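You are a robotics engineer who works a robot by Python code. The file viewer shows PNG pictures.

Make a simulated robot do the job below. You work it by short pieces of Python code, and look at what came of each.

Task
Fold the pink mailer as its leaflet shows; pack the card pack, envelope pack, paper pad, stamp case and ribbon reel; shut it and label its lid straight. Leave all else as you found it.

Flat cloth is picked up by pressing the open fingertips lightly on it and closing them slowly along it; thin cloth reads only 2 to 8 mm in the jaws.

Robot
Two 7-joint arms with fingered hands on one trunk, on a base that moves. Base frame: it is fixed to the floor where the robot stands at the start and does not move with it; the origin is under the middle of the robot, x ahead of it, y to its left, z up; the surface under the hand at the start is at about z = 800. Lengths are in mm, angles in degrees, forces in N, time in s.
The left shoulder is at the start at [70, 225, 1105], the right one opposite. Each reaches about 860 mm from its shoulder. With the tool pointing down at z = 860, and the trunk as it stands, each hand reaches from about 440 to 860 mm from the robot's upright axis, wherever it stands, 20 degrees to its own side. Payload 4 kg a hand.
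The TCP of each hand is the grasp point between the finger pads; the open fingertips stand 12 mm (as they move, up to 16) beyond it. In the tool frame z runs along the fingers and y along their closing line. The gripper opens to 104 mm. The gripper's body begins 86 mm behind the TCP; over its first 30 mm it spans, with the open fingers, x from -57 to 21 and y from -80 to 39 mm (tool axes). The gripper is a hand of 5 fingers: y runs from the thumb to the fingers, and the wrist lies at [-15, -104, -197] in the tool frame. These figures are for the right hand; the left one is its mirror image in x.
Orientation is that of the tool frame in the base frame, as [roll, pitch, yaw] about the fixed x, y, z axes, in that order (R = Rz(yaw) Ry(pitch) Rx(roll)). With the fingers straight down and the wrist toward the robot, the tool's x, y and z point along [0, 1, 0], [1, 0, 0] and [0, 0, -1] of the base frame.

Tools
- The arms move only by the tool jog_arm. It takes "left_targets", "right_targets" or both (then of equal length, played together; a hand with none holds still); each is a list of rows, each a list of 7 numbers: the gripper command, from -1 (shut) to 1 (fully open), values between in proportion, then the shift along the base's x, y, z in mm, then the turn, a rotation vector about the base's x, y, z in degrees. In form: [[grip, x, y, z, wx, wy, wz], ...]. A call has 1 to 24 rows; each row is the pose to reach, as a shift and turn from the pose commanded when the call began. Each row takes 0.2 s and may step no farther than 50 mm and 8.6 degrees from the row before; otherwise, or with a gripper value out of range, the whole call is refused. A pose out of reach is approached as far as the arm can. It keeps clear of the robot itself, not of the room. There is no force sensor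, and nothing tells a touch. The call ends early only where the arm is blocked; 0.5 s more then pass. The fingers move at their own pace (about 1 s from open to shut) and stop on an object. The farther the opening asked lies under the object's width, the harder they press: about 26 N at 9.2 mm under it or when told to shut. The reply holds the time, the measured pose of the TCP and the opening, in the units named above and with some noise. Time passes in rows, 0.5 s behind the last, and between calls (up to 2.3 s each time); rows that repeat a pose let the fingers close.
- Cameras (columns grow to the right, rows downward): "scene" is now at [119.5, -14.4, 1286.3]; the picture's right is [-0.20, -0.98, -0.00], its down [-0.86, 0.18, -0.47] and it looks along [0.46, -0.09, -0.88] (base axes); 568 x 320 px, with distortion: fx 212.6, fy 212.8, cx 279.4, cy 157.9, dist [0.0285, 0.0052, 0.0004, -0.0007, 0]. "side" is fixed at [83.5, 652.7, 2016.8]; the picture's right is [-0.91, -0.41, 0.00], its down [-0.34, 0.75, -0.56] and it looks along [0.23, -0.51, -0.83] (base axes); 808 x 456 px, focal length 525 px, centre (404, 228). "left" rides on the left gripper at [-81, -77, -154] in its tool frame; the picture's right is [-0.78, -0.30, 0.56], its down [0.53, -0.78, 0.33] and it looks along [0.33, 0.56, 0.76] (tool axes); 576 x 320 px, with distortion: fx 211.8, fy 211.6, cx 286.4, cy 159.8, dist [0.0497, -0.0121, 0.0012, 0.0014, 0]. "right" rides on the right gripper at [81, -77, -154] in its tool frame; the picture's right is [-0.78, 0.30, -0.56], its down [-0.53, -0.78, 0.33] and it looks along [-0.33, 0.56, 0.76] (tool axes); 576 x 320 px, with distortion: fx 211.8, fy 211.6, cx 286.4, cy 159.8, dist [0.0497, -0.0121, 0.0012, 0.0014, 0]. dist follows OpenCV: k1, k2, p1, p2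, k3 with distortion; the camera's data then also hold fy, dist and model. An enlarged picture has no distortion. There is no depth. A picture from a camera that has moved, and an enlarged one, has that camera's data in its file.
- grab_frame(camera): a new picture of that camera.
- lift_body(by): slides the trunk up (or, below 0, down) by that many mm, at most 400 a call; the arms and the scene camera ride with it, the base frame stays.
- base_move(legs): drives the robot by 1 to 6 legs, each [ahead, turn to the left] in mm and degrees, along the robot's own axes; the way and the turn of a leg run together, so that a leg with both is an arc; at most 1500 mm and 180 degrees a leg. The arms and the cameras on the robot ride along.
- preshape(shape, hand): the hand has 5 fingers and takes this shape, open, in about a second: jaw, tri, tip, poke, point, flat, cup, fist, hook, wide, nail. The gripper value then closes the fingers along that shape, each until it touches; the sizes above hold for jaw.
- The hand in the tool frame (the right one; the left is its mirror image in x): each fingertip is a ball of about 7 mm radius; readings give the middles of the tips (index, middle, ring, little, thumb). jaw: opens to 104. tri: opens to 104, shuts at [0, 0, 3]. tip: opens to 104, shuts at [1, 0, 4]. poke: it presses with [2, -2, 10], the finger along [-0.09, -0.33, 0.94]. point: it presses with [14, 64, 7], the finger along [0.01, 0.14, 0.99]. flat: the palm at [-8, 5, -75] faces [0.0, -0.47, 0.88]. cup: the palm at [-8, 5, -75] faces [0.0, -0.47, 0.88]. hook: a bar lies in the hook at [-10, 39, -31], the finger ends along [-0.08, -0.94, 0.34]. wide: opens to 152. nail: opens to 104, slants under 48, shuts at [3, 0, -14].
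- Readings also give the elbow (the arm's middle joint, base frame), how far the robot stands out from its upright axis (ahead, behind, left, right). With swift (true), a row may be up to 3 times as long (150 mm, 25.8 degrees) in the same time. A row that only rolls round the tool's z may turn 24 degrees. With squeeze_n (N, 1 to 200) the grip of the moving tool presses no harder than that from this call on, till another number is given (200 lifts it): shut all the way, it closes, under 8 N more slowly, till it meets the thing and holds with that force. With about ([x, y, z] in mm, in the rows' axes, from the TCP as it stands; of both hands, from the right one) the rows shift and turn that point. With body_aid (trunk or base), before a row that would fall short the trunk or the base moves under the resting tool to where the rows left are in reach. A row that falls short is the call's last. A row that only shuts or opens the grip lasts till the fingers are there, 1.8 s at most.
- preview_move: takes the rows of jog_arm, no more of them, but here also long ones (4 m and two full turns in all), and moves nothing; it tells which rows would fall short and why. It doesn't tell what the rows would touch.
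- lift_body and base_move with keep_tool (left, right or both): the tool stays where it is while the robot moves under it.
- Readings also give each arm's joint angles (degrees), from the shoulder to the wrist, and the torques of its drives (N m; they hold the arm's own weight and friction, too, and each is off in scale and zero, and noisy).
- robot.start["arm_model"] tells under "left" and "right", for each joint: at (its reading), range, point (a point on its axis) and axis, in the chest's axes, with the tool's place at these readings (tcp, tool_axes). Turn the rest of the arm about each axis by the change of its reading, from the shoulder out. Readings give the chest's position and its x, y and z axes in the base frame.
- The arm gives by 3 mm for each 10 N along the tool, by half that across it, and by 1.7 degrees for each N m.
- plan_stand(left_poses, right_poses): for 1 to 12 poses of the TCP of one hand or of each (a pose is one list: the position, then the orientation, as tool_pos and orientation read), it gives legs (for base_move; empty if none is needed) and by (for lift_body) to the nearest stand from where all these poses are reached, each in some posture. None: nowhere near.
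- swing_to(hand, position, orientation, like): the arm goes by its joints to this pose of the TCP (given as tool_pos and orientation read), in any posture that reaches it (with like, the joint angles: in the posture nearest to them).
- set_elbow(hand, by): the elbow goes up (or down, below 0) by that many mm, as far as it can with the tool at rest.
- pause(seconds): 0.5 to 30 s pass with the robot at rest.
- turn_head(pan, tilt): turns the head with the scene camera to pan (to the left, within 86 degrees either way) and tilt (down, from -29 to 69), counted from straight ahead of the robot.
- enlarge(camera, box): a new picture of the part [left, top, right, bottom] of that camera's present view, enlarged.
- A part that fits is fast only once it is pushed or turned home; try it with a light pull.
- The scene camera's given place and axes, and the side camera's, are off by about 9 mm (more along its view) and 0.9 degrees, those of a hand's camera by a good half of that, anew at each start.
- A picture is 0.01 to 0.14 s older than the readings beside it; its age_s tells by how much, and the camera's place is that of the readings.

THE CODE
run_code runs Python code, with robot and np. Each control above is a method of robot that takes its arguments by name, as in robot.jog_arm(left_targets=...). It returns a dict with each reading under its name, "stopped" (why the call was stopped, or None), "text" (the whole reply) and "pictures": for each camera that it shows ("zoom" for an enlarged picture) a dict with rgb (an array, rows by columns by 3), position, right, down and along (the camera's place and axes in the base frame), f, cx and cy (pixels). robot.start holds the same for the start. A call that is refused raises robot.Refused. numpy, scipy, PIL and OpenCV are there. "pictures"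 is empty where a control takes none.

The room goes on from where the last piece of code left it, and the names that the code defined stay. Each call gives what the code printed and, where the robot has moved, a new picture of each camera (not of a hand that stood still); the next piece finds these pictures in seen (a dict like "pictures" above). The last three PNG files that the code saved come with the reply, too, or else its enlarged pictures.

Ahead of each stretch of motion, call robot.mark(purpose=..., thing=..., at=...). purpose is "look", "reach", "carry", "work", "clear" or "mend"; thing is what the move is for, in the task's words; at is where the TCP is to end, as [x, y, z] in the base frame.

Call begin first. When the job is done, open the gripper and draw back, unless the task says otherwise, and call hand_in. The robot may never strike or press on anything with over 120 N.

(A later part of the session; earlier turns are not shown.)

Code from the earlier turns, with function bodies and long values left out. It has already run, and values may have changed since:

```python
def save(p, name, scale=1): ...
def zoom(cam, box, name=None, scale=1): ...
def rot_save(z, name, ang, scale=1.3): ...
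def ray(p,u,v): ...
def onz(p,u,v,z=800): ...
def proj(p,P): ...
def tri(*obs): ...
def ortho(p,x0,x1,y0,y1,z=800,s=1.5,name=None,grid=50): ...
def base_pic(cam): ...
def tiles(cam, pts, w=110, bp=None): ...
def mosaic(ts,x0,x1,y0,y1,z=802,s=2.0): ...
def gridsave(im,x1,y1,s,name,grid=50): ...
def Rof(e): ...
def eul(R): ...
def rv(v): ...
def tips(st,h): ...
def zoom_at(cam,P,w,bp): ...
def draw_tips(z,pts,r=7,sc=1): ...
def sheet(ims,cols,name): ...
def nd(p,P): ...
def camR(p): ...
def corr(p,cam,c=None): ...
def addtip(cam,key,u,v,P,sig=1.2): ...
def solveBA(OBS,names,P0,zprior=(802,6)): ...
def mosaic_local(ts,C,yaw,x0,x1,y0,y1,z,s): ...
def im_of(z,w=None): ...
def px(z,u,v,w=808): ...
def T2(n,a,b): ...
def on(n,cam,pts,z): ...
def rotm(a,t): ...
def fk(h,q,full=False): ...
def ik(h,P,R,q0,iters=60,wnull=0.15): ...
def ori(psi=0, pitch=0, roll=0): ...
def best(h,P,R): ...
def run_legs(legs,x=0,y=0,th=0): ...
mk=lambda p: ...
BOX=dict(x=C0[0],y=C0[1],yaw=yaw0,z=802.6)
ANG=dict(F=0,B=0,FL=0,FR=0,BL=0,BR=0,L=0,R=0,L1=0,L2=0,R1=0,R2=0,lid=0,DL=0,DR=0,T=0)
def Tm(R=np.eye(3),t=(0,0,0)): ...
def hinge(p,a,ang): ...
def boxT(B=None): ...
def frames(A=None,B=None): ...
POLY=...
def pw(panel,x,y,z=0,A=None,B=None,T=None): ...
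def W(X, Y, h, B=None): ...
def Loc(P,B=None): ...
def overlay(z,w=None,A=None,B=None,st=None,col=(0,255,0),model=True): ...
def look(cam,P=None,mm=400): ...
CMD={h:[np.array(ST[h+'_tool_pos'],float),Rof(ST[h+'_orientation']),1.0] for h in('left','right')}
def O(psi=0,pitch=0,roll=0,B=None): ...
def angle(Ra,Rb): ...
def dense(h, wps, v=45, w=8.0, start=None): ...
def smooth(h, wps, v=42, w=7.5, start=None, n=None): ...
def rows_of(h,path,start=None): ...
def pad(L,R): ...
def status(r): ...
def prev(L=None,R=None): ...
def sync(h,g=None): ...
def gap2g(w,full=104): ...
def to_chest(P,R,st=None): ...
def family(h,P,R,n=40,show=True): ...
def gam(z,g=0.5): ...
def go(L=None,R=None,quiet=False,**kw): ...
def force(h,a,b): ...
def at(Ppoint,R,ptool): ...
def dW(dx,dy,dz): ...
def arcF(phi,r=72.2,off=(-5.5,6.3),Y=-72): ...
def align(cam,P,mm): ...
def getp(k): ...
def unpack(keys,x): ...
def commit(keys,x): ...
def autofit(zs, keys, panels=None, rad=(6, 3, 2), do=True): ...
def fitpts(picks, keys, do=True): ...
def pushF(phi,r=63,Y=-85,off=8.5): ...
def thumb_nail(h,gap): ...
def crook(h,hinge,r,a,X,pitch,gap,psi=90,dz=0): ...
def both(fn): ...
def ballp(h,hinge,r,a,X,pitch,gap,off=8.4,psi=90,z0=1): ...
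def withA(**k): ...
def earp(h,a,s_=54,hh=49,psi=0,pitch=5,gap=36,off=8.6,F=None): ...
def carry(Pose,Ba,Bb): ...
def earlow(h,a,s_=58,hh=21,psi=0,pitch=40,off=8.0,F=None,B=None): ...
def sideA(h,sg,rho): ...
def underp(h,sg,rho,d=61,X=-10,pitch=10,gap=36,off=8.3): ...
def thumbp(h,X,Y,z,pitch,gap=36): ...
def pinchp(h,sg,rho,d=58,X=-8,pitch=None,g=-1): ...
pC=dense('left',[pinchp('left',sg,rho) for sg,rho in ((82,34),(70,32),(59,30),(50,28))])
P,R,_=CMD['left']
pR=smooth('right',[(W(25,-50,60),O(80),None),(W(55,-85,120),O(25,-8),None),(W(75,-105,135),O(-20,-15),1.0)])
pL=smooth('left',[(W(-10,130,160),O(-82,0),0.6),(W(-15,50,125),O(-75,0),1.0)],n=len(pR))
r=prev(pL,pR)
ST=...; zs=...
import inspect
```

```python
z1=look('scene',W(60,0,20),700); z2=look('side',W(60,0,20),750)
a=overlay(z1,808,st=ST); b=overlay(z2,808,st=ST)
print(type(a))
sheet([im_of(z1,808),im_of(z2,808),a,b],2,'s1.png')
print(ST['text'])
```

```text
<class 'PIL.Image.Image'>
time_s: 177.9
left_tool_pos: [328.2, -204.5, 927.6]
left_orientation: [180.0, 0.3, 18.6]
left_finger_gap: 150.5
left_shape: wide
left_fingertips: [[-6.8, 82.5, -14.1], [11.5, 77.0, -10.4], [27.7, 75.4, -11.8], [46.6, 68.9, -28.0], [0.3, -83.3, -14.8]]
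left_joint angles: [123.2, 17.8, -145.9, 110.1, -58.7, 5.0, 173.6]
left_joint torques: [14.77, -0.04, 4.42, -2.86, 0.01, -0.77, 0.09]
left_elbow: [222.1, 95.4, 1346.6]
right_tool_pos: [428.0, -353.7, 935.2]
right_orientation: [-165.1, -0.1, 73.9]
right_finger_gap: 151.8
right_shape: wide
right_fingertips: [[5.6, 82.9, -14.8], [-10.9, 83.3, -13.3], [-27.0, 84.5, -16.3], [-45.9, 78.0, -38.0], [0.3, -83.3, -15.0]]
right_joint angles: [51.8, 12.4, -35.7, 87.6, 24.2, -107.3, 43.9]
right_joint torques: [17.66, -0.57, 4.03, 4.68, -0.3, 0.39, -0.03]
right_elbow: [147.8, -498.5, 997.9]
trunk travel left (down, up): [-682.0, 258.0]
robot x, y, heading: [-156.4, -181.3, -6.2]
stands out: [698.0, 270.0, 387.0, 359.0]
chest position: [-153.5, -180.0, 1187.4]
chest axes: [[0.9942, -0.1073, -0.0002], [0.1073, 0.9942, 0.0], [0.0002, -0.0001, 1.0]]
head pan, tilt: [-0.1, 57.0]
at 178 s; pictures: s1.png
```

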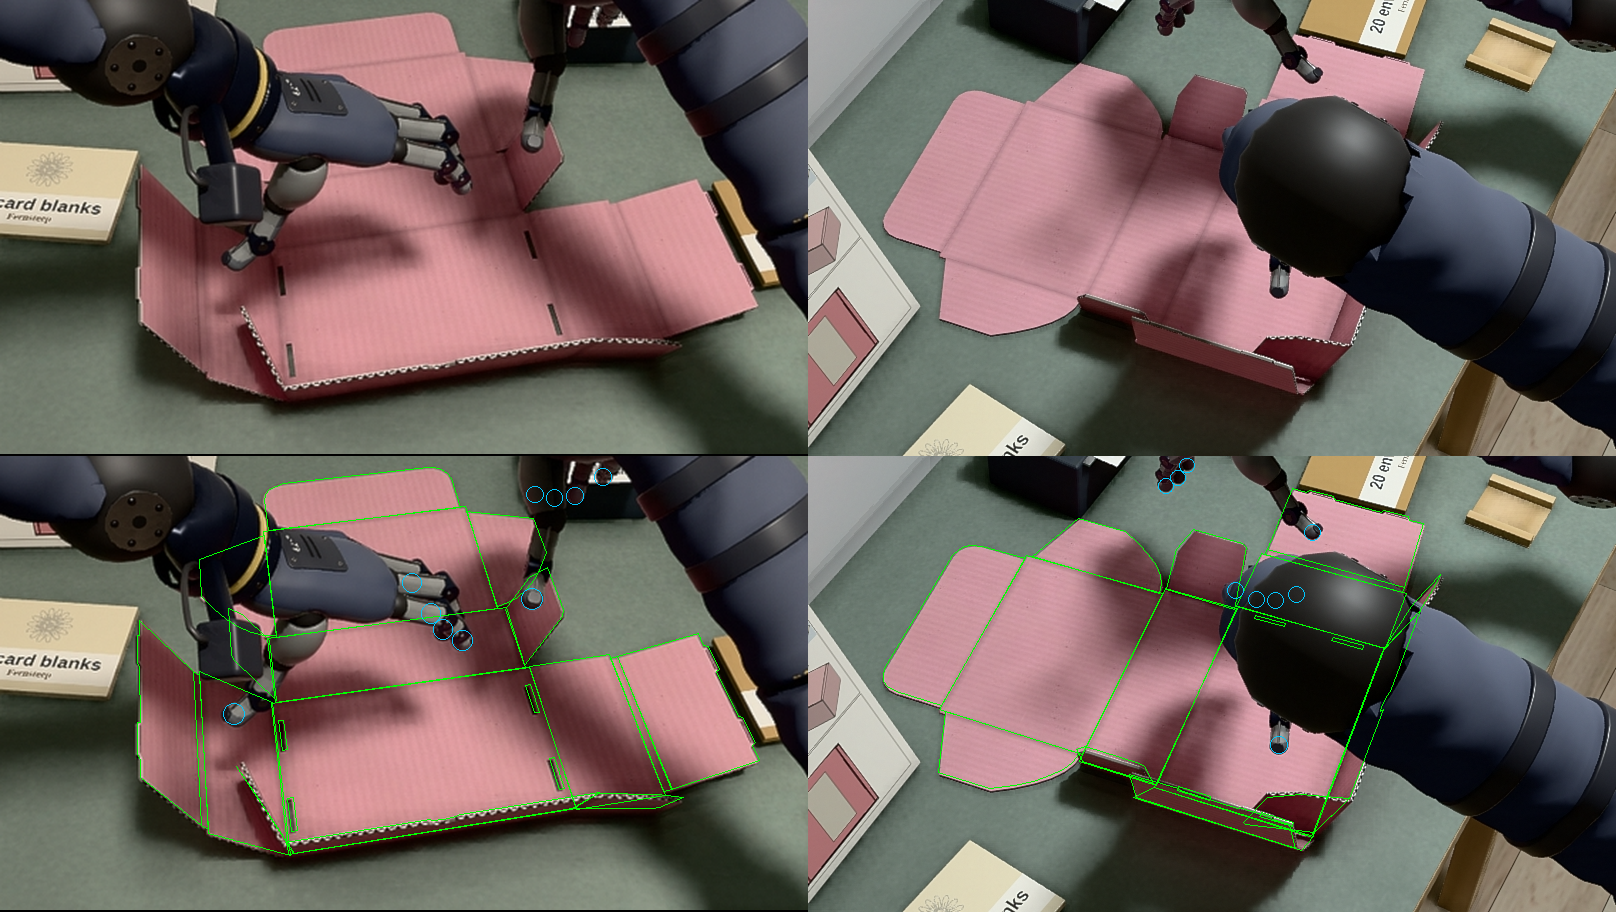

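```python
for j in robot.start['arm_model']['left']['joints'] if isinstance(robot.start['arm_model']['left'],dict) and 'joints' in robot.start['arm_model']['left'] else []:
    print(j['range'])
print(robot.start['arm_model']['left'].keys() if isinstance(robot.start['arm_model']['left'],dict) else type(robot.start['arm_model']['left']))
for nm,P,R in [('now',CMD['left'][0],CMD['left'][1]),('hold',W(-15,30,5),O(-75,0)),('pushF',W(-35,25,65),O(-45,0)),('roll45',W(-12,75,95),O(-90,45)),('roll0',W(-12,111,35),O(-90,0))]:
    print(nm); f=family('left',P,R)
```

```text
dict_keys(['at', 'range', 'point', 'axis', 'slides', 'tcp', 'tool_axes'])
now
   [  31.    7.  -23.  110.   43. -101.  -21.] m 14 elb [ 257.  256. -271.]
   [  33.   11.  -27.  110. -134.   98.  162.] m 10 elb [ 264.  276. -263.]
   [ 60.  35. -64. 110.  68. -67.   2.] m 34 elb [ 317.  399. -135.]
   [  91.   38. -104.  110. -100.   41. -169.] m 3 elb [343. 412.   2.]
   [  92.   38. -104.  110.   80.  -41.   11.] m 34 elb [343. 411.   5.]
   [ 115.   27. -134.  110.   92.  -17.   15.] m 13 elb [349. 360. 116.]
   [ 118.   24. -138.  110.  -84.   13. -167.] m 5 elb [348. 345. 132.]
hold
   [  21.    4.  -26.  100. -145.   85.  148.] m 19 elb [ 202.  242. -302.]
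   [ 15. -17.  -6. 100.  16. -95. -53.] m 6 elb [ 169.  129. -300.]
   [ 25.  12. -35. 100.  42. -79. -25.] m 35 elb [ 223.  285. -287.]
   [  32.   21.  -46.  100. -132.   71.  164.] m 8 elb [ 250.  327. -258.]
   [ 37.  24. -53. 100.  52. -66. -12.] m 44 elb [ 265.  346. -238.]
   [ 56.  32. -80. 100.  60. -50.   1.] m 44 elb [ 314.  382. -158.]
   [  72.   32. -100.  100. -115.   37. -170.] m 2 elb [346. 382. -92.]
   [  91.   25. -126.  100.   65.  -20.   28.] m 21 elb [377. 348.  -6.]
   [  94.   23. -130.  100. -117.   17. -148.] m 17 elb [380. 339.   7.]
   [ 102.   15. -143.  100.   34.   -7.   71.] m 4 elb [389. 297.  52.]
   [ 103.   13. -144.  100. -157.    6.  -97.] m 3 elb [389. 290.  57.]
pushF
   [ 18.   0. -30. 115.  11. -93.   1.] m 22 elb [ 187.  215. -309.]
   [ 10. -17. -18. 115.  -2. -95. -18.] m 6 elb [ 145.  125. -306.]
   [  35.   20.  -52.  115. -154.   84. -153.] m 10 elb [ 261.  321. -252.]
   [ 63.  30. -83. 115.  37. -69.  52.] m 29 elb [ 333.  375. -134.]
   [  89.   27. -112.  115.   41.  -53.   74.] m 29 elb [372. 360. -14.]
roll45
   [ 14.  -5.  11.  97.  76. -96. -70.] m 18 elb [ 169.  201. -314.]
   [ 14.  16.  -9.  97. -86.  73. 112.] m 39 elb [ 164.  314. -304.]
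   [ 14.  18. -11.  97.  96. -71. -69.] m 41 elb [ 165.  324. -301.]
   [ 22.  36. -32.  97. 116. -52. -75.] m 47 elb [ 187.  409. -248.]
   [ 28.  42. -44.  97. -54.  45.  99.] m 47 elb [ 202.  436. -218.]
   [ 46.  50. -71.  97. -26.  34.  80.] m 47 elb [ 237.  466. -152.]
   [  49.   51.  -75.   97.  159.  -34. -103.] m 5 elb [ 242.  468. -143.]
   [ 62.  52. -93.  97.  -0.  32.  61.] m 47 elb [ 265.  471. -103.]
   [  75.   50. -111.   97. -160.  -33. -135.] m 4 elb [287. 465. -66.]
   [  76.   50. -112.   97.   22.   34.   44.] m 35 elb [289. 465. -63.]
   [  89.   44. -131.   97.   43.   40.   28.] m 16 elb [317. 444. -18.]
   [  91.   43. -134.   97. -133.  -41. -154.] m 13 elb [322. 439. -11.]
roll0
   [  20.   -0.   -6.  102.   39. -107.  -58.] m 8 elb [ 202.  222. -303.]
   [ 31.  29. -36. 102.  66. -80. -38.] m 35 elb [ 237.  372. -245.]
   [  37.   34.  -46.  102. -109.   73.  145.] m 27 elb [ 250.  399. -216.]
   [ 49.  41. -64. 102.  79. -61. -32.] m 42 elb [ 273.  429. -163.]
   [  96.   38. -127.  102.  113.  -23.  -38.] m 20 elb [340. 415.  16.]
   [  97.   37. -129.  102.  -64.   22.  141.] m 18 elb [343. 411.  23.]
   [ 104.   32. -139.  102.  -45.   15.  127.] m 8 elb [352. 388.  54.]
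   [ 106.   29. -143.  102.  151.  -13.  -67.] m 4 elb [357. 374.  68.]
   [ 107.   28. -144.  102.  -25.   13.  111.] m 3 elb [358. 372.  71.]
at 178 s; pictures: none, as the robot has not moved
```

```python
print(robot.start['arm_model']['left']['range'])
q0=np.array(ST['left_joint angles'],float)
print(fk('left',q0))
def chest2base(p,R=None,st=None):
    st=st or ST
    C=np.array(st['chest position']); A=np.array(st['chest axes']).T
    return (C+A@p) if R is None else (C+A@p, A@R)
WT={'right':np.array([[5.6,82.9,-14.8],[-10.9,83.3,-13.3],[-27,84.5,-16.3],[-45.9,78,-38],[0.3,-83.3,-15]])}
WT['left']=WT['right']*[-1,1,1]
def simswing(h,q0,q1,n=10):
    for t in np.linspace(0,1,n+1):
        q=q0+(q1-q0)*t; p,R=fk(h,q)[:2]; P,Rb=chest2base(p,R)
        tp=[Loc(P+Rb@w) for w in WT[h][[0,3,4]]]
        print(round(t,1),np.round(Loc(P)),np.round(eul(Rb)),[np.round(x).tolist() for x in tp])
P,R=W(-15,40,110),O(-75,0)
pc,Rc=to_chest(P,R)
for qq in ([56,32,-70,105,62,-60,0],[90,35,-110,105,75,-35,15]):
    r=ik('left',pc,Rc,np.array(qq,float)); print(r)
    q1=np.array(r[0] if isinstance(r,tuple) else r)
    simswing('left',q0,q1)
```

```text
[[-66.0, 170.0], [-23.0, 147.0], [-147.0, 147.0], [2.0, 144.0], [-164.0, 164.0], [-115.0, 115.0], [-172.0, 172.0]]
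(array([ 482.27,   27.35, -260.79]), array([[ 0.91,  0.42, -0.  ],
       [ 0.42, -0.91, -0.01],
       [-0.01,  0.  , -1.  ]]))
(array([ 61.88,  34.02, -69.75, 108.33,  67.03, -63.29,   3.22]), np.float64(1.5887220265639417e-13), 35.66533003178955)
0.0 [-15.  52. 126.] [180.   0.  19.] [[1.0, -29.0, 141.0], [50.0, -11.0, 164.0], [-37.0, 132.0, 141.0]]
0.1 [-33.  -9. 141.] [168.   2.  14.] [[-23.0, -86.0, 173.0], [26.0, -67.0, 193.0], [-49.0, 74.0, 139.0]]
0.2 [-36. -55. 165.] [157.   2.  14.] [[-28.0, -125.0, 210.0], [21.0, -102.0, 228.0], [-52.0, 27.0, 146.0]]
0.3 [-25. -83. 187.] [149.   0.  17.] [[-16.0, -146.0, 242.0], [30.0, -118.0, 259.0], [-45.0, -6.0, 157.0]]
0.4 [ -5. -94. 201.] [145.  -2.  23.] [[8.0, -153.0, 260.0], [50.0, -119.0, 278.0], [-31.0, -22.0, 165.0]]
0.5 [ 18. -89. 202.] [145.  -3.  30.] [[36.0, -146.0, 262.0], [74.0, -108.0, 281.0], [-15.0, -20.0, 167.0]]
0.6 [ 35. -72. 191.] [149.  -5.  35.] [[59.0, -131.0, 246.0], [94.0, -92.0, 267.0], [-5.0, -3.0, 161.0]]
0.7 [ 41. -47. 170.] [156.  -6.  37.] [[71.0, -111.0, 216.0], [104.0, -72.0, 241.0], [-3.0, 23.0, 151.0]]
0.8 [ 34. -18. 146.] [165.  -6.  35.] [[65.0, -88.0, 181.0], [101.0, -54.0, 207.0], [-9.0, 55.0, 139.0]]
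0.9 [ 14.  12. 124.] [174.  -5.  28.] [[41.0, -65.0, 147.0], [83.0, -38.0, 174.0], [-22.0, 88.0, 130.0]]
1.0 [-15.  40. 110.] [180.   0.  18.] [[1.0, -41.0, 125.0], [49.0, -23.0, 148.0], [-37.0, 120.0, 125.0]]
(array([ 74.48,  36.31, -85.34, 108.34,  72.02, -52.81,   7.82]), np.float64(1.1530357425376287e-13), 35.66358693415722)
0.0 [-15.  52. 126.] [180.   0.  19.] [[1.0, -29.0, 141.0], [50.0, -11.0, 164.0], [-37.0, 132.0, 141.0]]
0.1 [-27.   4. 139.] [170.   2.  15.] [[-15.0, -74.0, 169.0], [34.0, -55.0, 189.0], [-45.0, 87.0, 139.0]]
0.2 [-27. -33. 157.] [161.   2.  15.] [[-16.0, -106.0, 199.0], [33.0, -83.0, 217.0], [-44.0, 49.0, 144.0]]
0.3 [-15. -56. 174.] [154.   0.  18.] [[-3.0, -124.0, 223.0], [43.0, -97.0, 242.0], [-36.0, 22.0, 151.0]]
0.4 [  3. -66. 184.] [150.  -2.  23.] [[18.0, -129.0, 237.0], [60.0, -97.0, 257.0], [-24.0, 10.0, 156.0]]
0.5 [ 21. -62. 184.] [150.  -3.  28.] [[41.0, -124.0, 238.0], [80.0, -89.0, 258.0], [-11.0, 11.0, 156.0]]
0.6 [ 35. -48. 175.] [153.  -5.  32.] [[59.0, -112.0, 224.0], [96.0, -76.0, 247.0], [-2.0, 24.0, 151.0]]
0.7 [ 39. -28. 158.] [159.  -6.  34.] [[67.0, -96.0, 200.0], [103.0, -60.0, 226.0], [-1.0, 44.0, 143.0]]
0.8 [ 32.  -5. 138.] [167.  -6.  32.] [[61.0, -77.0, 171.0], [99.0, -45.0, 198.0], [-8.0, 70.0, 134.0]]
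0.9 [ 13.  18. 121.] [174.  -4.  27.] [[38.0, -59.0, 143.0], [81.0, -33.0, 170.0], [-21.0, 96.0, 128.0]]
1.0 [-15.  40. 110.] [180.   0.  18.] [[1.0, -41.0, 125.0], [49.0, -23.0, 148.0], [-37.0, 120.0, 125.0]]
at 178 s; pictures: none, as the robot has not moved
```

```python
P,R=W(-15,45,105),O(-75,0)
pc,Rc=to_chest(P,R)
for qq in ([112,22,-140,105,85,-14,15],[100,30,-125,105,80,-28,15]):
    r=ik('left',pc,Rc,np.array(qq,float),wnull=0.0); print(r)
    q1=np.array(r[0])
    simswing('left',q0,q1)
print([ (k,np.round(Loc(t))) for k,t in enumerate(tips(ST,'right'))])
```

```text
(array([ 114.03,   23.04, -136.86,  108.59,   87.9 ,  -13.23,   19.86]), np.float64(3.161361744148303e-13), 10.139192177545567)
0.0 [-15.  52. 126.] [180.   0.  19.] [[1.0, -29.0, 141.0], [50.0, -11.0, 164.0], [-37.0, 132.0, 141.0]]
0.1 [-17.  41. 129.] [177.   1.  18.] [[-2.0, -40.0, 148.0], [47.0, -21.0, 170.0], [-38.0, 122.0, 140.0]]
0.2 [-16.  32. 132.] [175.   1.  18.] [[-1.0, -48.0, 155.0], [47.0, -29.0, 177.0], [-37.0, 113.0, 139.0]]
0.3 [-12.  25. 135.] [172.   1.  18.] [[3.0, -54.0, 160.0], [51.0, -34.0, 182.0], [-34.0, 106.0, 138.0]]
0.4 [ -7.  21. 135.] [171.  -0.  19.] [[9.0, -57.0, 163.0], [56.0, -36.0, 185.0], [-29.0, 102.0, 137.0]]
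0.5 [ -1.  20. 134.] [171.  -1.  20.] [[16.0, -58.0, 161.0], [62.0, -35.0, 185.0], [-25.0, 101.0, 135.0]]
0.6 [  3.  23. 130.] [171.  -2.  21.] [[21.0, -56.0, 157.0], [67.0, -32.0, 181.0], [-22.0, 103.0, 132.0]]
0.7 [  5.  27. 125.] [173.  -3.  21.] [[23.0, -51.0, 149.0], [69.0, -28.0, 174.0], [-22.0, 108.0, 129.0]]
0.8 [  3.  33. 118.] [175.  -3.  21.] [[21.0, -46.0, 139.0], [67.0, -24.0, 164.0], [-24.0, 114.0, 126.0]]
0.9 [ -4.  40. 111.] [178.  -2.  20.] [[14.0, -41.0, 129.0], [61.0, -20.0, 154.0], [-29.0, 120.0, 123.0]]
1.0 [-15.  45. 105.] [180.   0.  18.] [[1.0, -36.0, 120.0], [49.0, -18.0, 143.0], [-37.0, 125.0, 120.0]]
(array([ 102.79,   31.23, -121.56,  108.59,   82.1 ,  -26.87,   16.4 ]), np.float64(1.4799034873606574e-13), 25.441508977550754)
0.0 [-15.  52. 126.] [180.   0.  19.] [[1.0, -29.0, 141.0], [50.0, -11.0, 164.0], [-37.0, 132.0, 141.0]]
0.1 [-18.  31. 133.] [175.   1.  17.] [[-4.0, -49.0, 156.0], [45.0, -30.0, 177.0], [-39.0, 112.0, 140.0]]
0.2 [-15.  13. 141.] [170.   1.  17.] [[-1.0, -65.0, 170.0], [47.0, -43.0, 191.0], [-36.0, 95.0, 141.0]]
0.3 [ -7.   2. 147.] [166.   0.  19.] [[8.0, -74.0, 181.0], [55.0, -51.0, 202.0], [-29.0, 83.0, 141.0]]
0.4 [  3.  -4. 150.] [164.  -1.  21.] [[19.0, -78.0, 187.0], [65.0, -52.0, 209.0], [-22.0, 77.0, 141.0]]
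0.5 [ 14.  -3. 148.] [164.  -3.  23.] [[32.0, -77.0, 186.0], [75.0, -49.0, 209.0], [-14.0, 76.0, 139.0]]
0.6 [ 21.   3. 143.] [165.  -4.  25.] [[41.0, -71.0, 178.0], [83.0, -43.0, 203.0], [-10.0, 82.0, 136.0]]
0.7 [ 22.  13. 134.] [168.  -5.  26.] [[44.0, -63.0, 165.0], [86.0, -35.0, 191.0], [-9.0, 91.0, 131.0]]
0.8 [ 17.  24. 123.] [172.  -5.  25.] [[39.0, -53.0, 149.0], [82.0, -27.0, 175.0], [-14.0, 103.0, 126.0]]
0.9 [  5.  36. 113.] [176.  -3.  22.] [[25.0, -44.0, 132.0], [70.0, -22.0, 158.0], [-24.0, 115.0, 122.0]]
1.0 [-15.  45. 105.] [180.   0.  18.] [[1.0, -36.0, 120.0], [49.0, -18.0, 143.0], [-37.0, 125.0, 120.0]]
[(0, array([ 156., -126.,  128.])), (1, array([ 150., -141.,  126.])), (2, array([ 147., -157.,  129.])), (3, array([ 140., -175.,  151.])), (4, array([  3., -77., 171.]))]
at 178 s; pictures: none, as the robot has not moved
```

```python
gL=gap2g(125,152)
L=smooth('left',[(W(-15,35,60),O(-75,0),gL),(W(-15,30,18),O(-75,0),gL)],v=30)
r=prev(L,None); print(r['text'] if isinstance(r,dict) and 'text' in r else r)
```

```text
left hand would fall short: row 2, 3, 4 (row 2: joint 3, 7 at its end (1 is at the shoulder); short by 19.0 mm and 1.0 degrees; another posture of the arm reaches the last pose; with body_aid the robot looks for a place from which the rows are in reach)
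left fingertips at the last pose, as now bent (base frame): [[350.0, -306.0, 833.0], [365.0, -296.0, 829.0], [380.0, -289.0, 831.0], [397.0, -277.0, 847.0], [305.0, -147.0, 833.0]]
left hand would fall short: row 2, 3, 4 (row 2: joint 3, 7 at its end (1 is at the shoulder); short by 19.0 mm and 1.0 degrees; another posture of the arm reaches the last pose; with body_aid the robot looks for a place from which the rows are in reach)
left fingertips at the last pose, as now bent (base frame): [[350.0, -306.0, 833.0], [365.0, -296.0, 829.0], [380.0, -289.0, 831.0], [397.0, -277.0, 847.0], [305.0, -147.0, 833.0]]
at 178 s; pictures: scene, side
```

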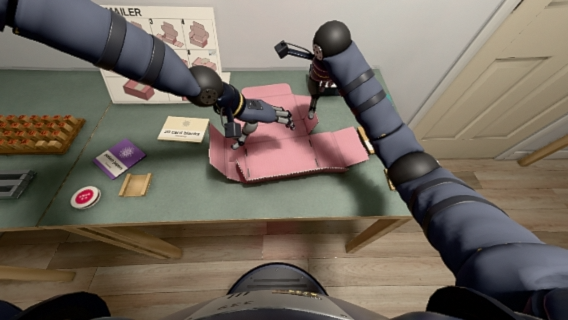

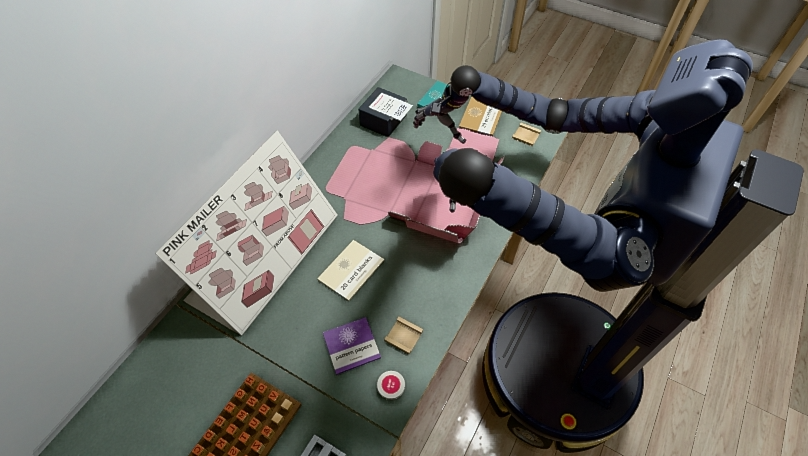

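```python
P,R=W(-15,78,105),O(-75,0)
pc,Rc=to_chest(P,R)
r=ik('left',pc,Rc,np.array([114,23,-137,108,88,-13,20.]),wnull=0.0); print(r)
q1=np.array(r[0]); simswing('left',q0,q1,5)
robot.mark(purpose='reach',thing='pink mailer floor',at=W(-15,30,0).tolist())
r=robot.swing_to(hand='left',position=P.tolist(),orientation=list(map(float,eul(R))),like=q1.tolist())
ST=r; CMD['left']=[P,R,1.0]
print(r['text'])
```

```text
(array([ 115.25,   28.35, -138.88,  111.42,   91.04,  -12.91,   13.04]), np.float64(2.1108330956256387e-13), 8.117894341099202)
0.0 [-15.  52. 126.] [180.   0.  19.] [[1.0, -29.0, 141.0], [50.0, -11.0, 164.0], [-37.0, 132.0, 141.0]]
0.2 [-15.  38. 133.] [175.   1.  18.] [[-0.0, -41.0, 155.0], [48.0, -22.0, 177.0], [-36.0, 120.0, 139.0]]
0.4 [ -5.  35. 135.] [171.  -0.  19.] [[11.0, -44.0, 162.0], [58.0, -22.0, 185.0], [-28.0, 116.0, 137.0]]
0.6 [  5.  44. 130.] [172.  -2.  21.] [[24.0, -34.0, 156.0], [69.0, -11.0, 180.0], [-21.0, 124.0, 132.0]]
0.8 [  4.  61. 117.] [175.  -3.  21.] [[23.0, -18.0, 138.0], [69.0, 4.0, 164.0], [-23.0, 141.0, 126.0]]
1.0 [-15.  78. 105.] [180.   0.  18.] [[1.0, -3.0, 120.0], [49.0, 15.0, 143.0], [-37.0, 158.0, 120.0]]
time_s: 181.6
left_tool_pos: [327.1, -177.3, 905.8]
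left_orientation: [179.9, 0.0, 18.4]
left_finger_gap: 152.1
left_shape: wide
left_fingertips: [[-6.3, 83.3, -15.4], [11.4, 82.3, -12.7], [28.1, 84.4, -17.1], [44.8, 76.6, -36.6], [-0.7, -84.1, -15.1]]
left_joint angles: [108.2, 34.3, -129.1, 111.4, 86.2, -21.5, 11.9]
left_joint torques: [14.91, -1.07, 6.22, -1.23, -0.12, 0.9, 0.13]
left_elbow: [226.6, 179.0, 1262.0]
right_tool_pos: [428.0, -353.6, 935.2]
right_orientation: [-165.1, -0.1, 73.9]
right_finger_gap: 151.8
right_shape: wide
right_fingertips: [[5.6, 82.9, -14.8], [-10.9, 83.3, -13.3], [-27.0, 84.5, -16.3], [-45.9, 78.0, -38.0], [0.3, -83.3, -15.0]]
right_joint angles: [51.8, 12.4, -35.7, 87.6, 24.2, -107.2, 43.9]
right_joint torques: [17.92, -0.47, 4.01, 4.69, -0.28, 0.38, -0.03]
right_elbow: [153.4, -500.9, 1001.3]
trunk travel left (down, up): [-682.0, 258.0]
robot x, y, heading: [-156.4, -181.3, -6.2]
stands out: [698.0, 270.0, 476.0, 359.0]
chest position: [-154.1, -179.9, 1188.2]
chest axes: [[0.9942, -0.1073, -0.0002], [0.1073, 0.9942, -0.0001], [0.0002, 0.0001, 1.0]]
head pan, tilt: [-0.1, 57.0]
at 182 s; pictures: scene, left, side
```

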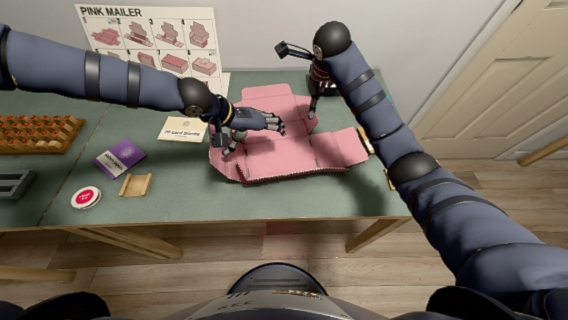

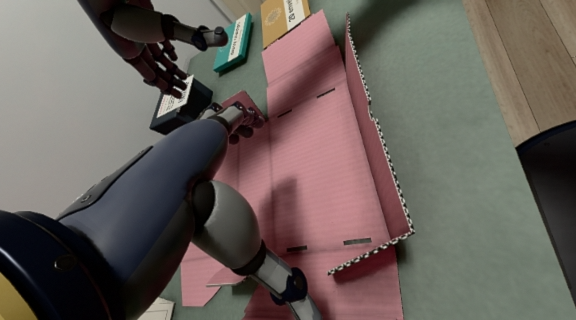

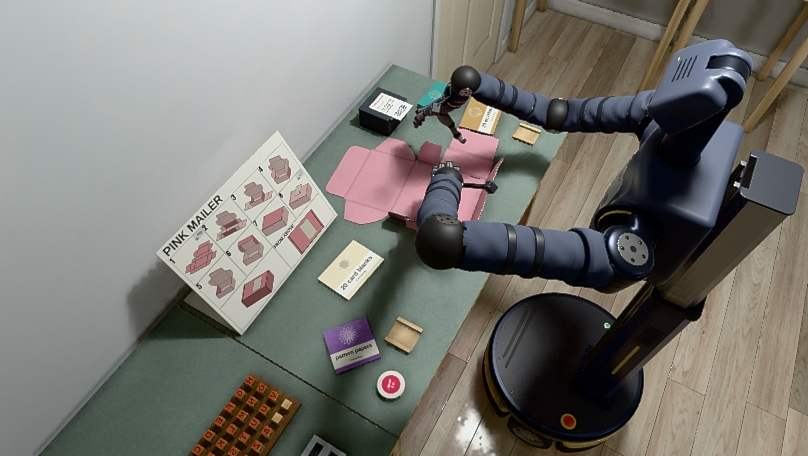

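```python
gL=gap2g(125,152); gR=gap2g(120,152)
Rr=O(-20,-15)
E=pw('BR',144.6,-149.0); print(Loc(E))
GRV=np.array([-2.6,67,-2.])
Pr=at(E+dW(20,0,22),Rr,GRV); print(Loc(Pr))
L=smooth('left',[(W(-15,36,60),O(-75,0),gL),(W(-15,30,16),O(-75,0),gL)],n=6)
Rw=smooth('right',[(Pr+dW(-4,0,35),Rr,gR),(Pr,Rr,gR)],n=6)
r=prev(L,Rw)
if not any('short' in k for k in r):
    robot.mark(purpose='reach',thing='pink mailer back wall',at=Pr.tolist())
    go(L,Rw)
    print(ST['left_fingertips'],ST['right_fingertips'])
    z1=look('scene',W(90,-90,50),380); z2=look('side',W(90,-90,50),380)
    z3=look('left',W(90,-110,60),300); z4=look('right',W(120,-120,40),250)
    sheet([overlay(z,808,st=ST) for z in (z1,z2,z3,z4)],2,'s1.png')
```

```text
[ 144.6  -126.15   34.63]
[ 104.19 -101.39   72.04]
every row is in reach
left fingertips at the last pose, as now bent (base frame): [[351.0, -307.0, 832.0], [367.0, -302.0, 830.0], [383.0, -297.0, 834.0], [397.0, -285.0, 854.0], [304.0, -147.0, 832.0]]
right fingertips at the last pose, as now bent (base frame): [[540.0, -369.0, 866.0], [534.0, -385.0, 864.0], [532.0, -401.0, 867.0], [526.0, -419.0, 889.0], [384.0, -329.0, 909.0]]
left loc [-16.1  31.6  15.5] err [-1.1  1.6 -0.5] dang 0.1 gap 124.7 wide q [91, 26, -124, 101, 66, -21, 25] elb [-71. 390. 384.]
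   index [ -4.1 -35.   18.3] middle [ 12.3 -31.4  16.8] thumb [-33.8  96.5  18.8]
right loc [ 104.4 -101.6   73.2] err [ 0.2 -0.2  1.2] dang 0.1 gap 117.9 wide q [52, 12, -42, 76, 25, -95, 45] elb [-210. -228.  199.]
   index [ 167.3 -118.3   58.2] middle [ 161.4 -134.4   55.2] thumb [ 43.5 -79.   93.3]
t 183.4 chest [-155.3, -180.1, 1187.1] stopped None
[[-5.7, 67.4, -2.7], [11.1, 68.2, -1.2], [27.2, 70.0, -7.1], [43.8, 66.6, -26.3], [-0.3, -67.3, -3.4]] [[5.9, 66.5, -2.3], [-11.2, 67.2, 0.6], [-27.4, 68.4, -5.0], [-42.9, 64.1, -24.7], [0.3, -68.0, -2.6]]
at 183 s; pictures: scene, right, left, side, s1.png
```

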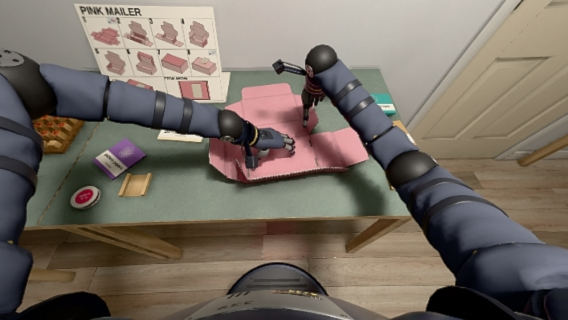

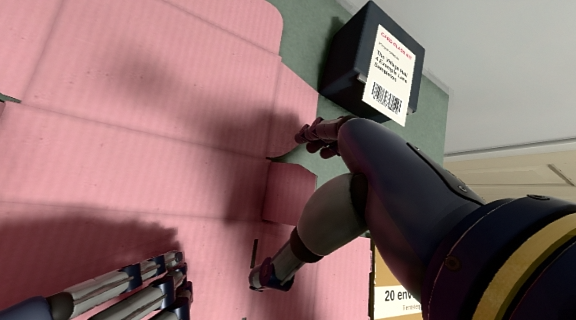

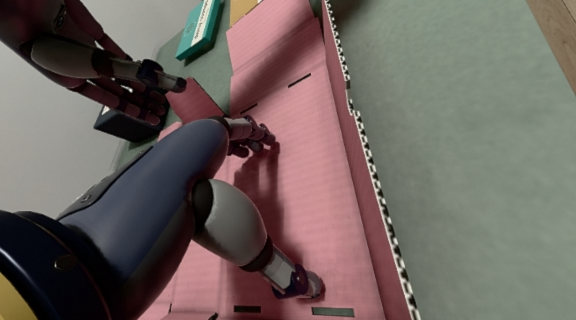

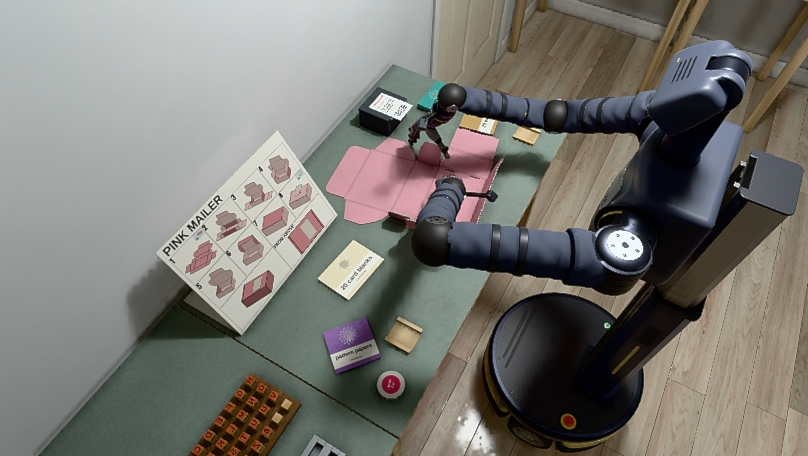

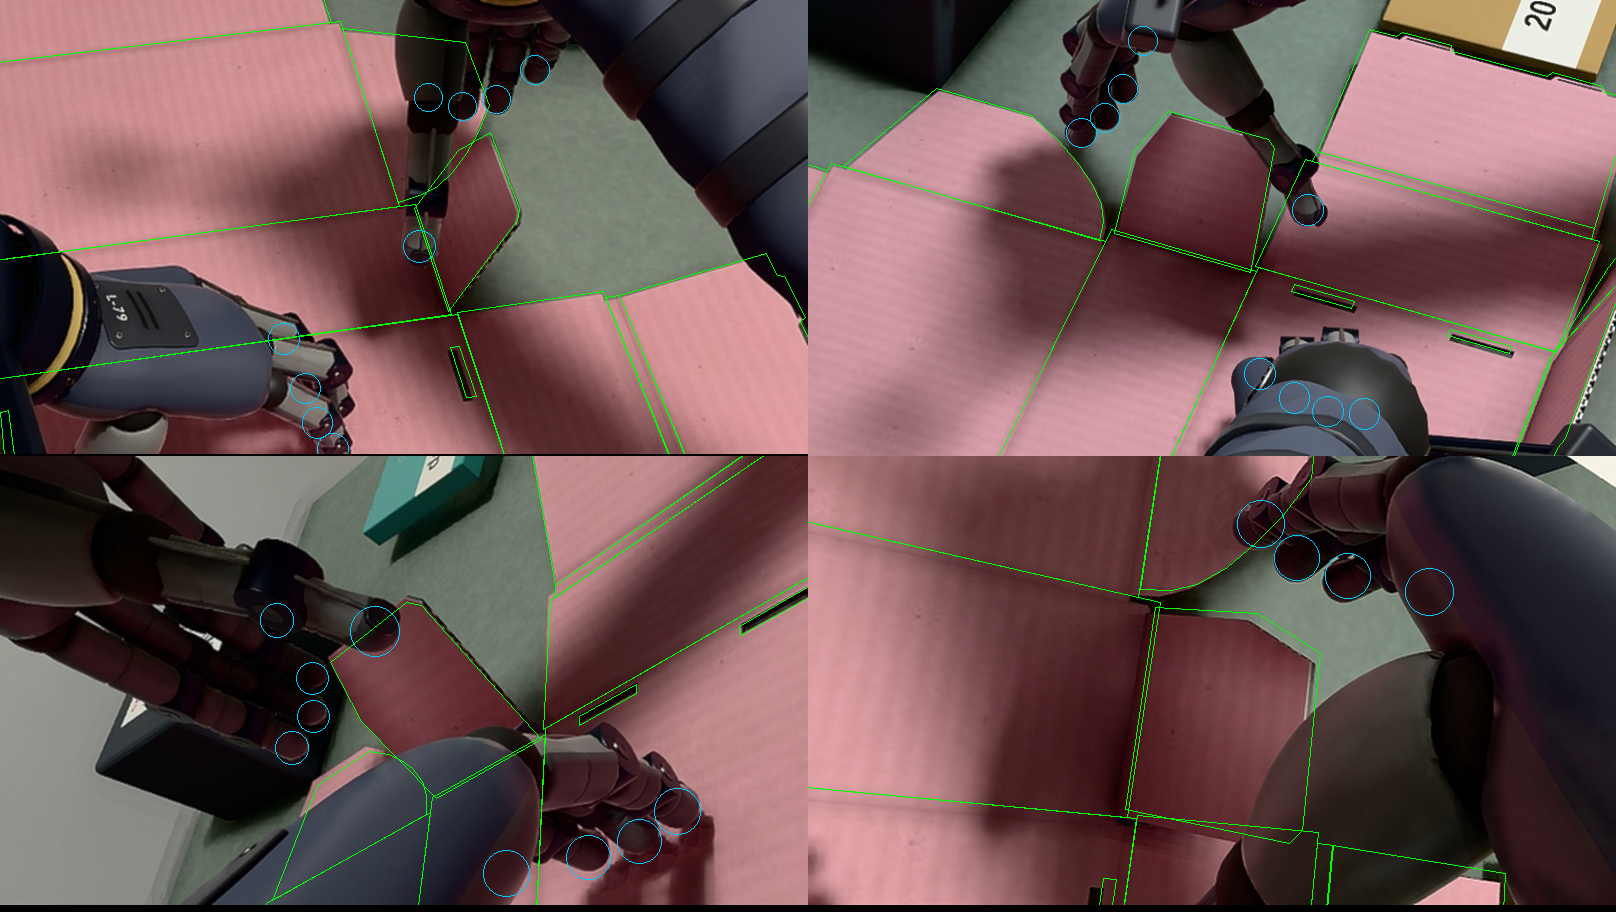

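```python
def toolc(P,h,st=None):
    st=st or ST
    return Rof(st[h+'_orientation']).T@(np.array(P)-np.array(st[h+'_tool_pos']))
def PX(z,u,v,w=808):
    return px(z,u,v,w)
print(px(z1,420,247))
def tr(*o):
    obs=[]
    for z,u,v in o:
        q=px(z,u,v); obs.append(q if len(q)==3 else (z,q[0],q[1]))
    return tri(*obs)
for nm,a,b,c in [('tip',(420,247),(1308-808,210),(375,631-456)),('IP',(427,195),(1292-808,172),(280,572-456)),('MCP',(430,115),(1248-808,108),(130,545-456))]:
    r=tr((z1,*a),(z2,*b),(z3,*c)); P=r[0] if isinstance(r,tuple) else r
    print(nm,r,np.round(toolc(P,'right'),1))
zz=look('side',W(140,-110,100),170); zl=look('left',W(140,-120,90),170); zr=look('right',W(150,-120,70),130); zs=look('scene',W(130,-120,70),170)
sheet([overlay(gam(z) if False else z,808,st=ST) for z in (zz,zl,zr,zs)],2,'s1.png')
```

```text
({'position': array([ -30.59, -200.97, 1384.44]), 'right': array([-0.12, -0.99,  0.01]), 'down': array([-0.83,  0.1 , -0.54]), 'along': array([ 0.54, -0.07, -0.84]), 'f': 1064.0, 'cx': 168.9, 'cy': 338.6, 'age_s': 0.05, 'rgb': array([[[202, 142, 143],
        [203, 142, 144],
        [203, 143, 145],
        ...,
        [100, 102, 116],
        [101, 103, 116],
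        [100, 103, 116]],

       [[203, 144, 144],
        [204, 144, 145],
        [202, 142, 144],
        ...,
        [101, 104, 117],
        [101, 104, 117],
        [100, 103, 116]],

       [[202, 142, 143],
        [205, 144, 145],
        [203, 143, 144],
        ...,
        [100, 104, 117],
        [100, 104, 116],
        [101, 105, 118]],

       ...,

       [[ 32,  15,   8],
        [ 31,  18,  11],
        [ 29,  20,  13],
        ...,
        [225, 159, 163],
        [223, 157, 161],
        [221, 156, 158]],

       [[ 34,  12,   6],
        [ 26,  12,   5],
        [ 24,  15,   7],
        ...,
        [224, 159, 163],
        [223, 157, 161],
        [222, 156, 159]],

       [[ 62,  37,  32],
        [ 29,  13,   6],
        [ 23,  14,   6],
        ...,
        [224, 159, 163],
        [221, 156, 160],
        [222, 157, 160]]], shape=(319, 568, 3), dtype=uint8)}, 295.0990099009901, 173.48514851485146)
tip (array([ 395.  , -332.06,  893.54]), [0.289210843512585, 0.14363783432038144, 0.31709552261690216]) [  0.  -68.1  -2.3]
IP (array([ 402.67, -334.24,  916.38]), [0.3906065357958207, 3.3778833746100516, 3.3096249226942542]) [  0.2 -66.3 -26.4]
MCP (array([ 426.6 , -337.41,  941.34]), [1.6882008589013664, 2.6050683981764875, 2.5765238821464953]) [  4.  -49.8 -56.7]
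at 183 s; pictures: s1.png
```

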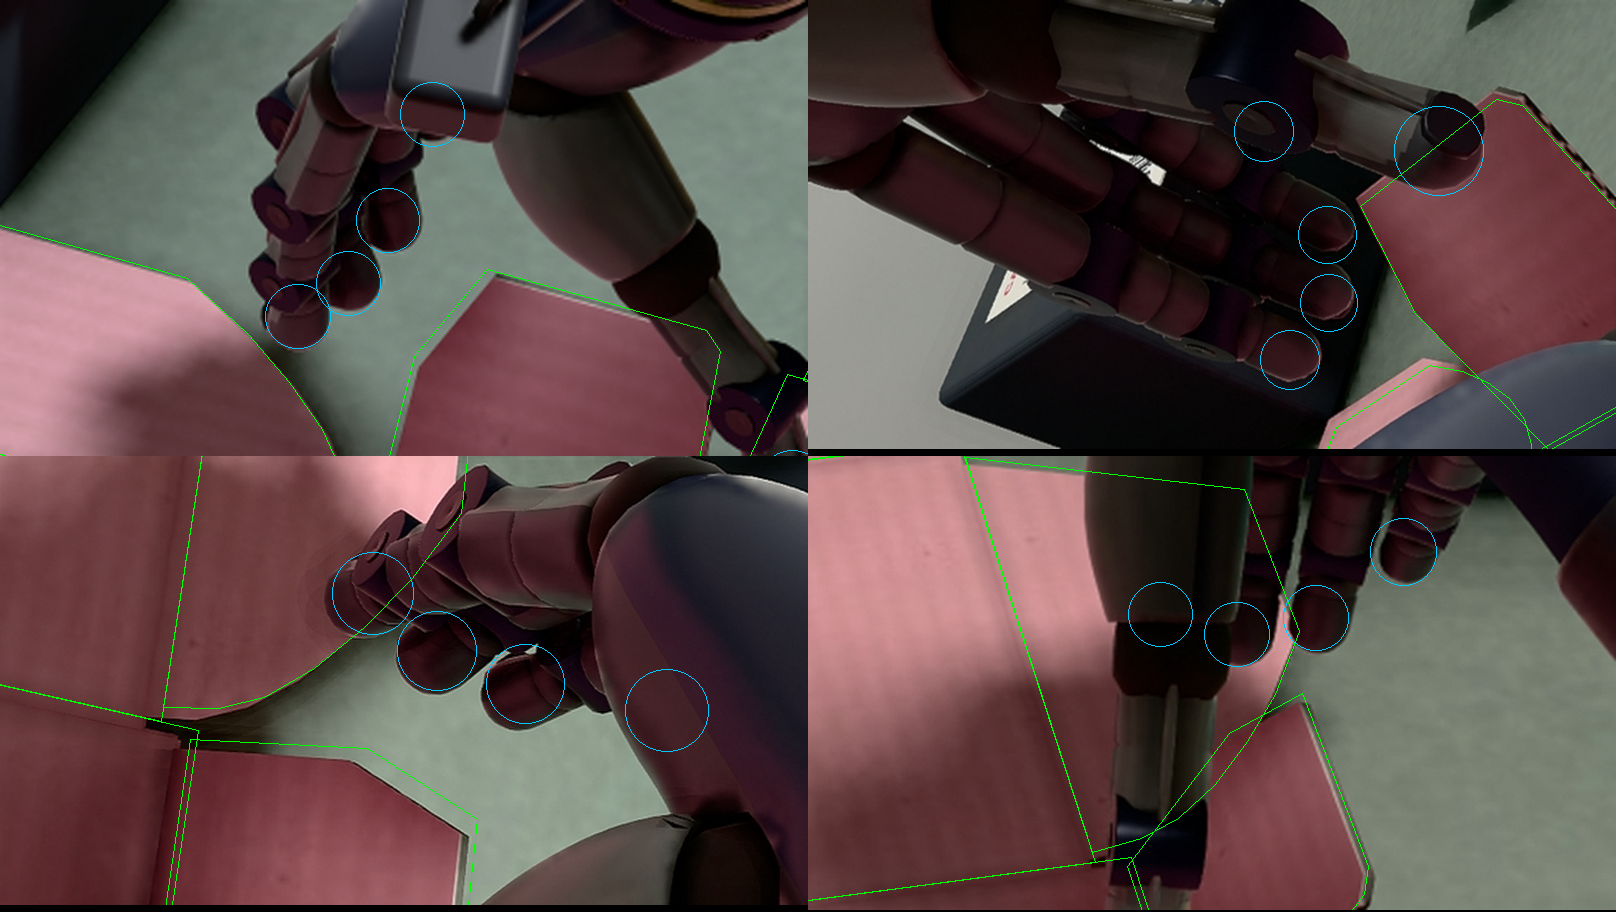

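```python
r=tr((zz,418,368),(zl,1415-808,312),(zr,352,762-456)); print('chamfer',Loc(r[0]),r[1],Loc(pw('BR',144,-158.2)))
r=tr((zz,497,275),(zl,1362-808,203),(zr,470,836-456),(zs,1303-808,702-456)); print('top',Loc(r[0]),r[1],Loc(pw('BR',131.2,-182.8)))
r=tr((zz,272,280),(zl,1203-808,348),(zr,380,545-456)); print('DIP',toolc(r[0],'right'),r[1])
r=tr((zz,280,212),(zl,1073-808,299),(zr,450,518-456)); print('PIP',toolc(r[0],'right'),r[1])
r=tr((zz,296,318),(zl,1288-808,358),(zr,365,597-456)); print('tip',toolc(r[0],'right'),r[1])
r=tr((zz,335,95),(zl,850-808,160),(zr,620,520-456)); print('MCP',toolc(r[0],'right'),r[1])
```

```text
chamfer [ 141.01 -126.47   44.38] [0.9777421083912956, 0.9833984765619096, 0.48867818738072005] [ 144.   -129.74   43.1 ]
top [ 128.24 -138.08   66.44] [0.3089609567304915, 0.3269518715023902, 0.3337630170898941, 0.43262660944606907] [ 131.2  -139.35   65.74]
DIP [ 13.53  61.97 -18.23] [1.0166423175570052, 1.6180938178292785, 1.6125147799753663]
PIP [ 16.28  50.84 -41.89] [1.2608358952983556, 1.4639310545877215, 1.5579635153988596]
tip [ 6.62 65.28 -2.54] [0.6961730944019068, 0.6866942212199938, 0.6834698844343245]
MCP [ 13.41  29.13 -76.76] [1.4084939397386216, 2.4918661353051865, 2.673793397705415]
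at 183 s; pictures: none, as the robot has not moved
```

```python
ANG['BR']=70
IDX=np.array([5.9,66.5,-2.3]); MID=np.array([-11.2,67.2,0.6]); THB=np.array([0.3,-68,-2.6])
def hookp(B,psi,pitch,s=36,ear=76,rad=5.5,lat=5.0,roll=0):
    A=withA(B=B,BR=ear); R=O(psi,pitch,roll)
    I=pw('BR',144.3-0.066*s+rad,-113-s,lat,A=A)
    return (at(I,R,IDX),R,gR)
def showh(p):
    P,R,g=p[:3]; print('tcp',np.round(Loc(P)),'idx',np.round(Loc(P+R@IDX),1),'mid',np.round(Loc(P+R@MID),1),'thumb',np.round(Loc(P+R@THB),1),'cam',np.round(Loc(P+R@np.array([81,-77,-154]))))
a0=hookp(0,-45,-22,ear=66,rad=22,lat=0); a1=hookp(0,-45,-22,ear=68,rad=9,lat=1); a2=hookp(0,-45,-22,rad=6.5)
for p in (a0,a1,a2): showh(p)
seq=[hookp(B,np.interp(B,[0,90],[-45,-30]),np.interp(B,[0,60],[-22,-15]),s=np.interp(B,[0,90],[36,39]),ear=np.interp(B,[0,90],[76,73])) for B in (15,30,45,60,75,90)]
for p in seq: showh(p)
gL=gap2g(110,152)
L=smooth('left',[(W(-15,40,14),O(-75,0),gL),(W(-15,40,-2),O(-75,0),gL)],n=4)
Rw=dense('right',[a0+(4,),a1+(2,),a2+(2,)])
r=prev(L,Rw+dense('right',seq,start=list(a2)))
ref=ST
if not any('short' in k for k in r):
    robot.mark(purpose='reach',thing='pink mailer back wall',at=a2[0].tolist())
    go(L,Rw)
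    print(force('left',ref,ST))
    z1=look('scene',W(120,-110,50),200); z2=look('side',W(120,-110,50),200)
    z3=look('left',W(120,-110,60),200); z4=look('right',W(130,-120,40),150)
    sheet([overlay(z,808,st=ST) for z in (z1,z2,z3,z4)],2,'s1.png')
```

```text
tcp [116. -87.  57.] idx [ 163.9 -126.7   34.4] mid [ 151.5 -138.5   31.4] thumb [ 71.9 -42.6  85.1] cam [163. -20. 229.]
tcp [103. -85.  58.] idx [ 150.9 -124.6   35.2] mid [ 138.5 -136.4   32.3] thumb [ 58.9 -40.5  85.9] cam [150. -18. 230.]
tcp [100. -76.  60.] idx [ 148.4 -115.9   37.5] mid [ 136.  -127.7   34.5] thumb [ 56.4 -31.7  88.1] cam [148.  -9. 232.]
tcp [ 85. -78.  76.] idx [ 135.4 -116.3   55.6] mid [ 123.6 -128.7   52.6] thumb [ 38.6 -35.3 102.4] cam [126.  -5. 248.]
tcp [ 66. -80.  89.] idx [ 118.9 -116.8   69.9] mid [ 107.7 -129.7   67. ] thumb [ 17.7 -39.1 112.9] cam [100.  -3. 259.]
tcp [ 45. -83.  96.] idx [  99.3 -117.2   79.4] mid [  88.7 -130.7   76.4] thumb [ -6.3 -43.3 118.5] cam [ 71.  -1. 266.]
tcp [ 21. -85.  98.] idx [  77.7 -117.7   83.4] mid [  67.9 -131.7   80.4] thumb [-31.8 -47.8 118.5] cam [ 39.   1. 267.]
tcp [ -2. -88.  97.] idx [  55.9 -118.2   81.6] mid [  46.6 -132.6   78.6] thumb [-56.6 -53.1 116.7] cam [ 12.  -1. 265.]
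tcp [-24. -91.  89.] idx [  35.2 -118.7   74. ] mid [  26.6 -133.4   71. ] thumb [-80.  -58.6 109.1] cam [-13.  -4. 258.]
every row is in reach
left fingertips at the last pose, as now bent (base frame): [[345.0, -282.0, 802.0], [362.0, -278.0, 801.0], [377.0, -274.0, 805.0], [393.0, -266.0, 825.0], [308.0, -153.0, 802.0]]
right fingertips at the last pose, as now bent (base frame): [[390.0, -372.0, 874.0], [382.0, -387.0, 872.0], [377.0, -402.0, 877.0], [371.0, -417.0, 897.0], [271.0, -319.0, 910.0]]
left loc [-14.7  36.8  10. ] err [ 0.3 -3.2 12. ] dang 0.9 gap 110.9 wide q [90, 27, -124, 101, 65, -21, 25] elb [-71. 401. 380.]
   index [ -5.  -20.1   7.8] middle [ 12.2 -20.4  10.3] thumb [-29.5  94.1   8. ]
right loc [100.7 -75.5  60. ] err [ 0.7  0.3 -0.3] dang 0.3 gap 120.2 wide q [56, 8, -47, 68, 28, -101, 71] elb [-194. -208.  212.]
   index [ 149.3 -115.4   37.5] middle [ 137.  -127.1   35.6] thumb [ 56.7 -31.6  87.7]
t 186.3 chest [-157.6, -180.9, 1187.3] stopped None
(array([-0.6 ,  2.69, 24.13]), array([-9.53, -0.49, -8.46, -0.77,  0.12, -1.8 , -0.17]))
at 186 s; pictures: scene, right, left, side, s1.png
```

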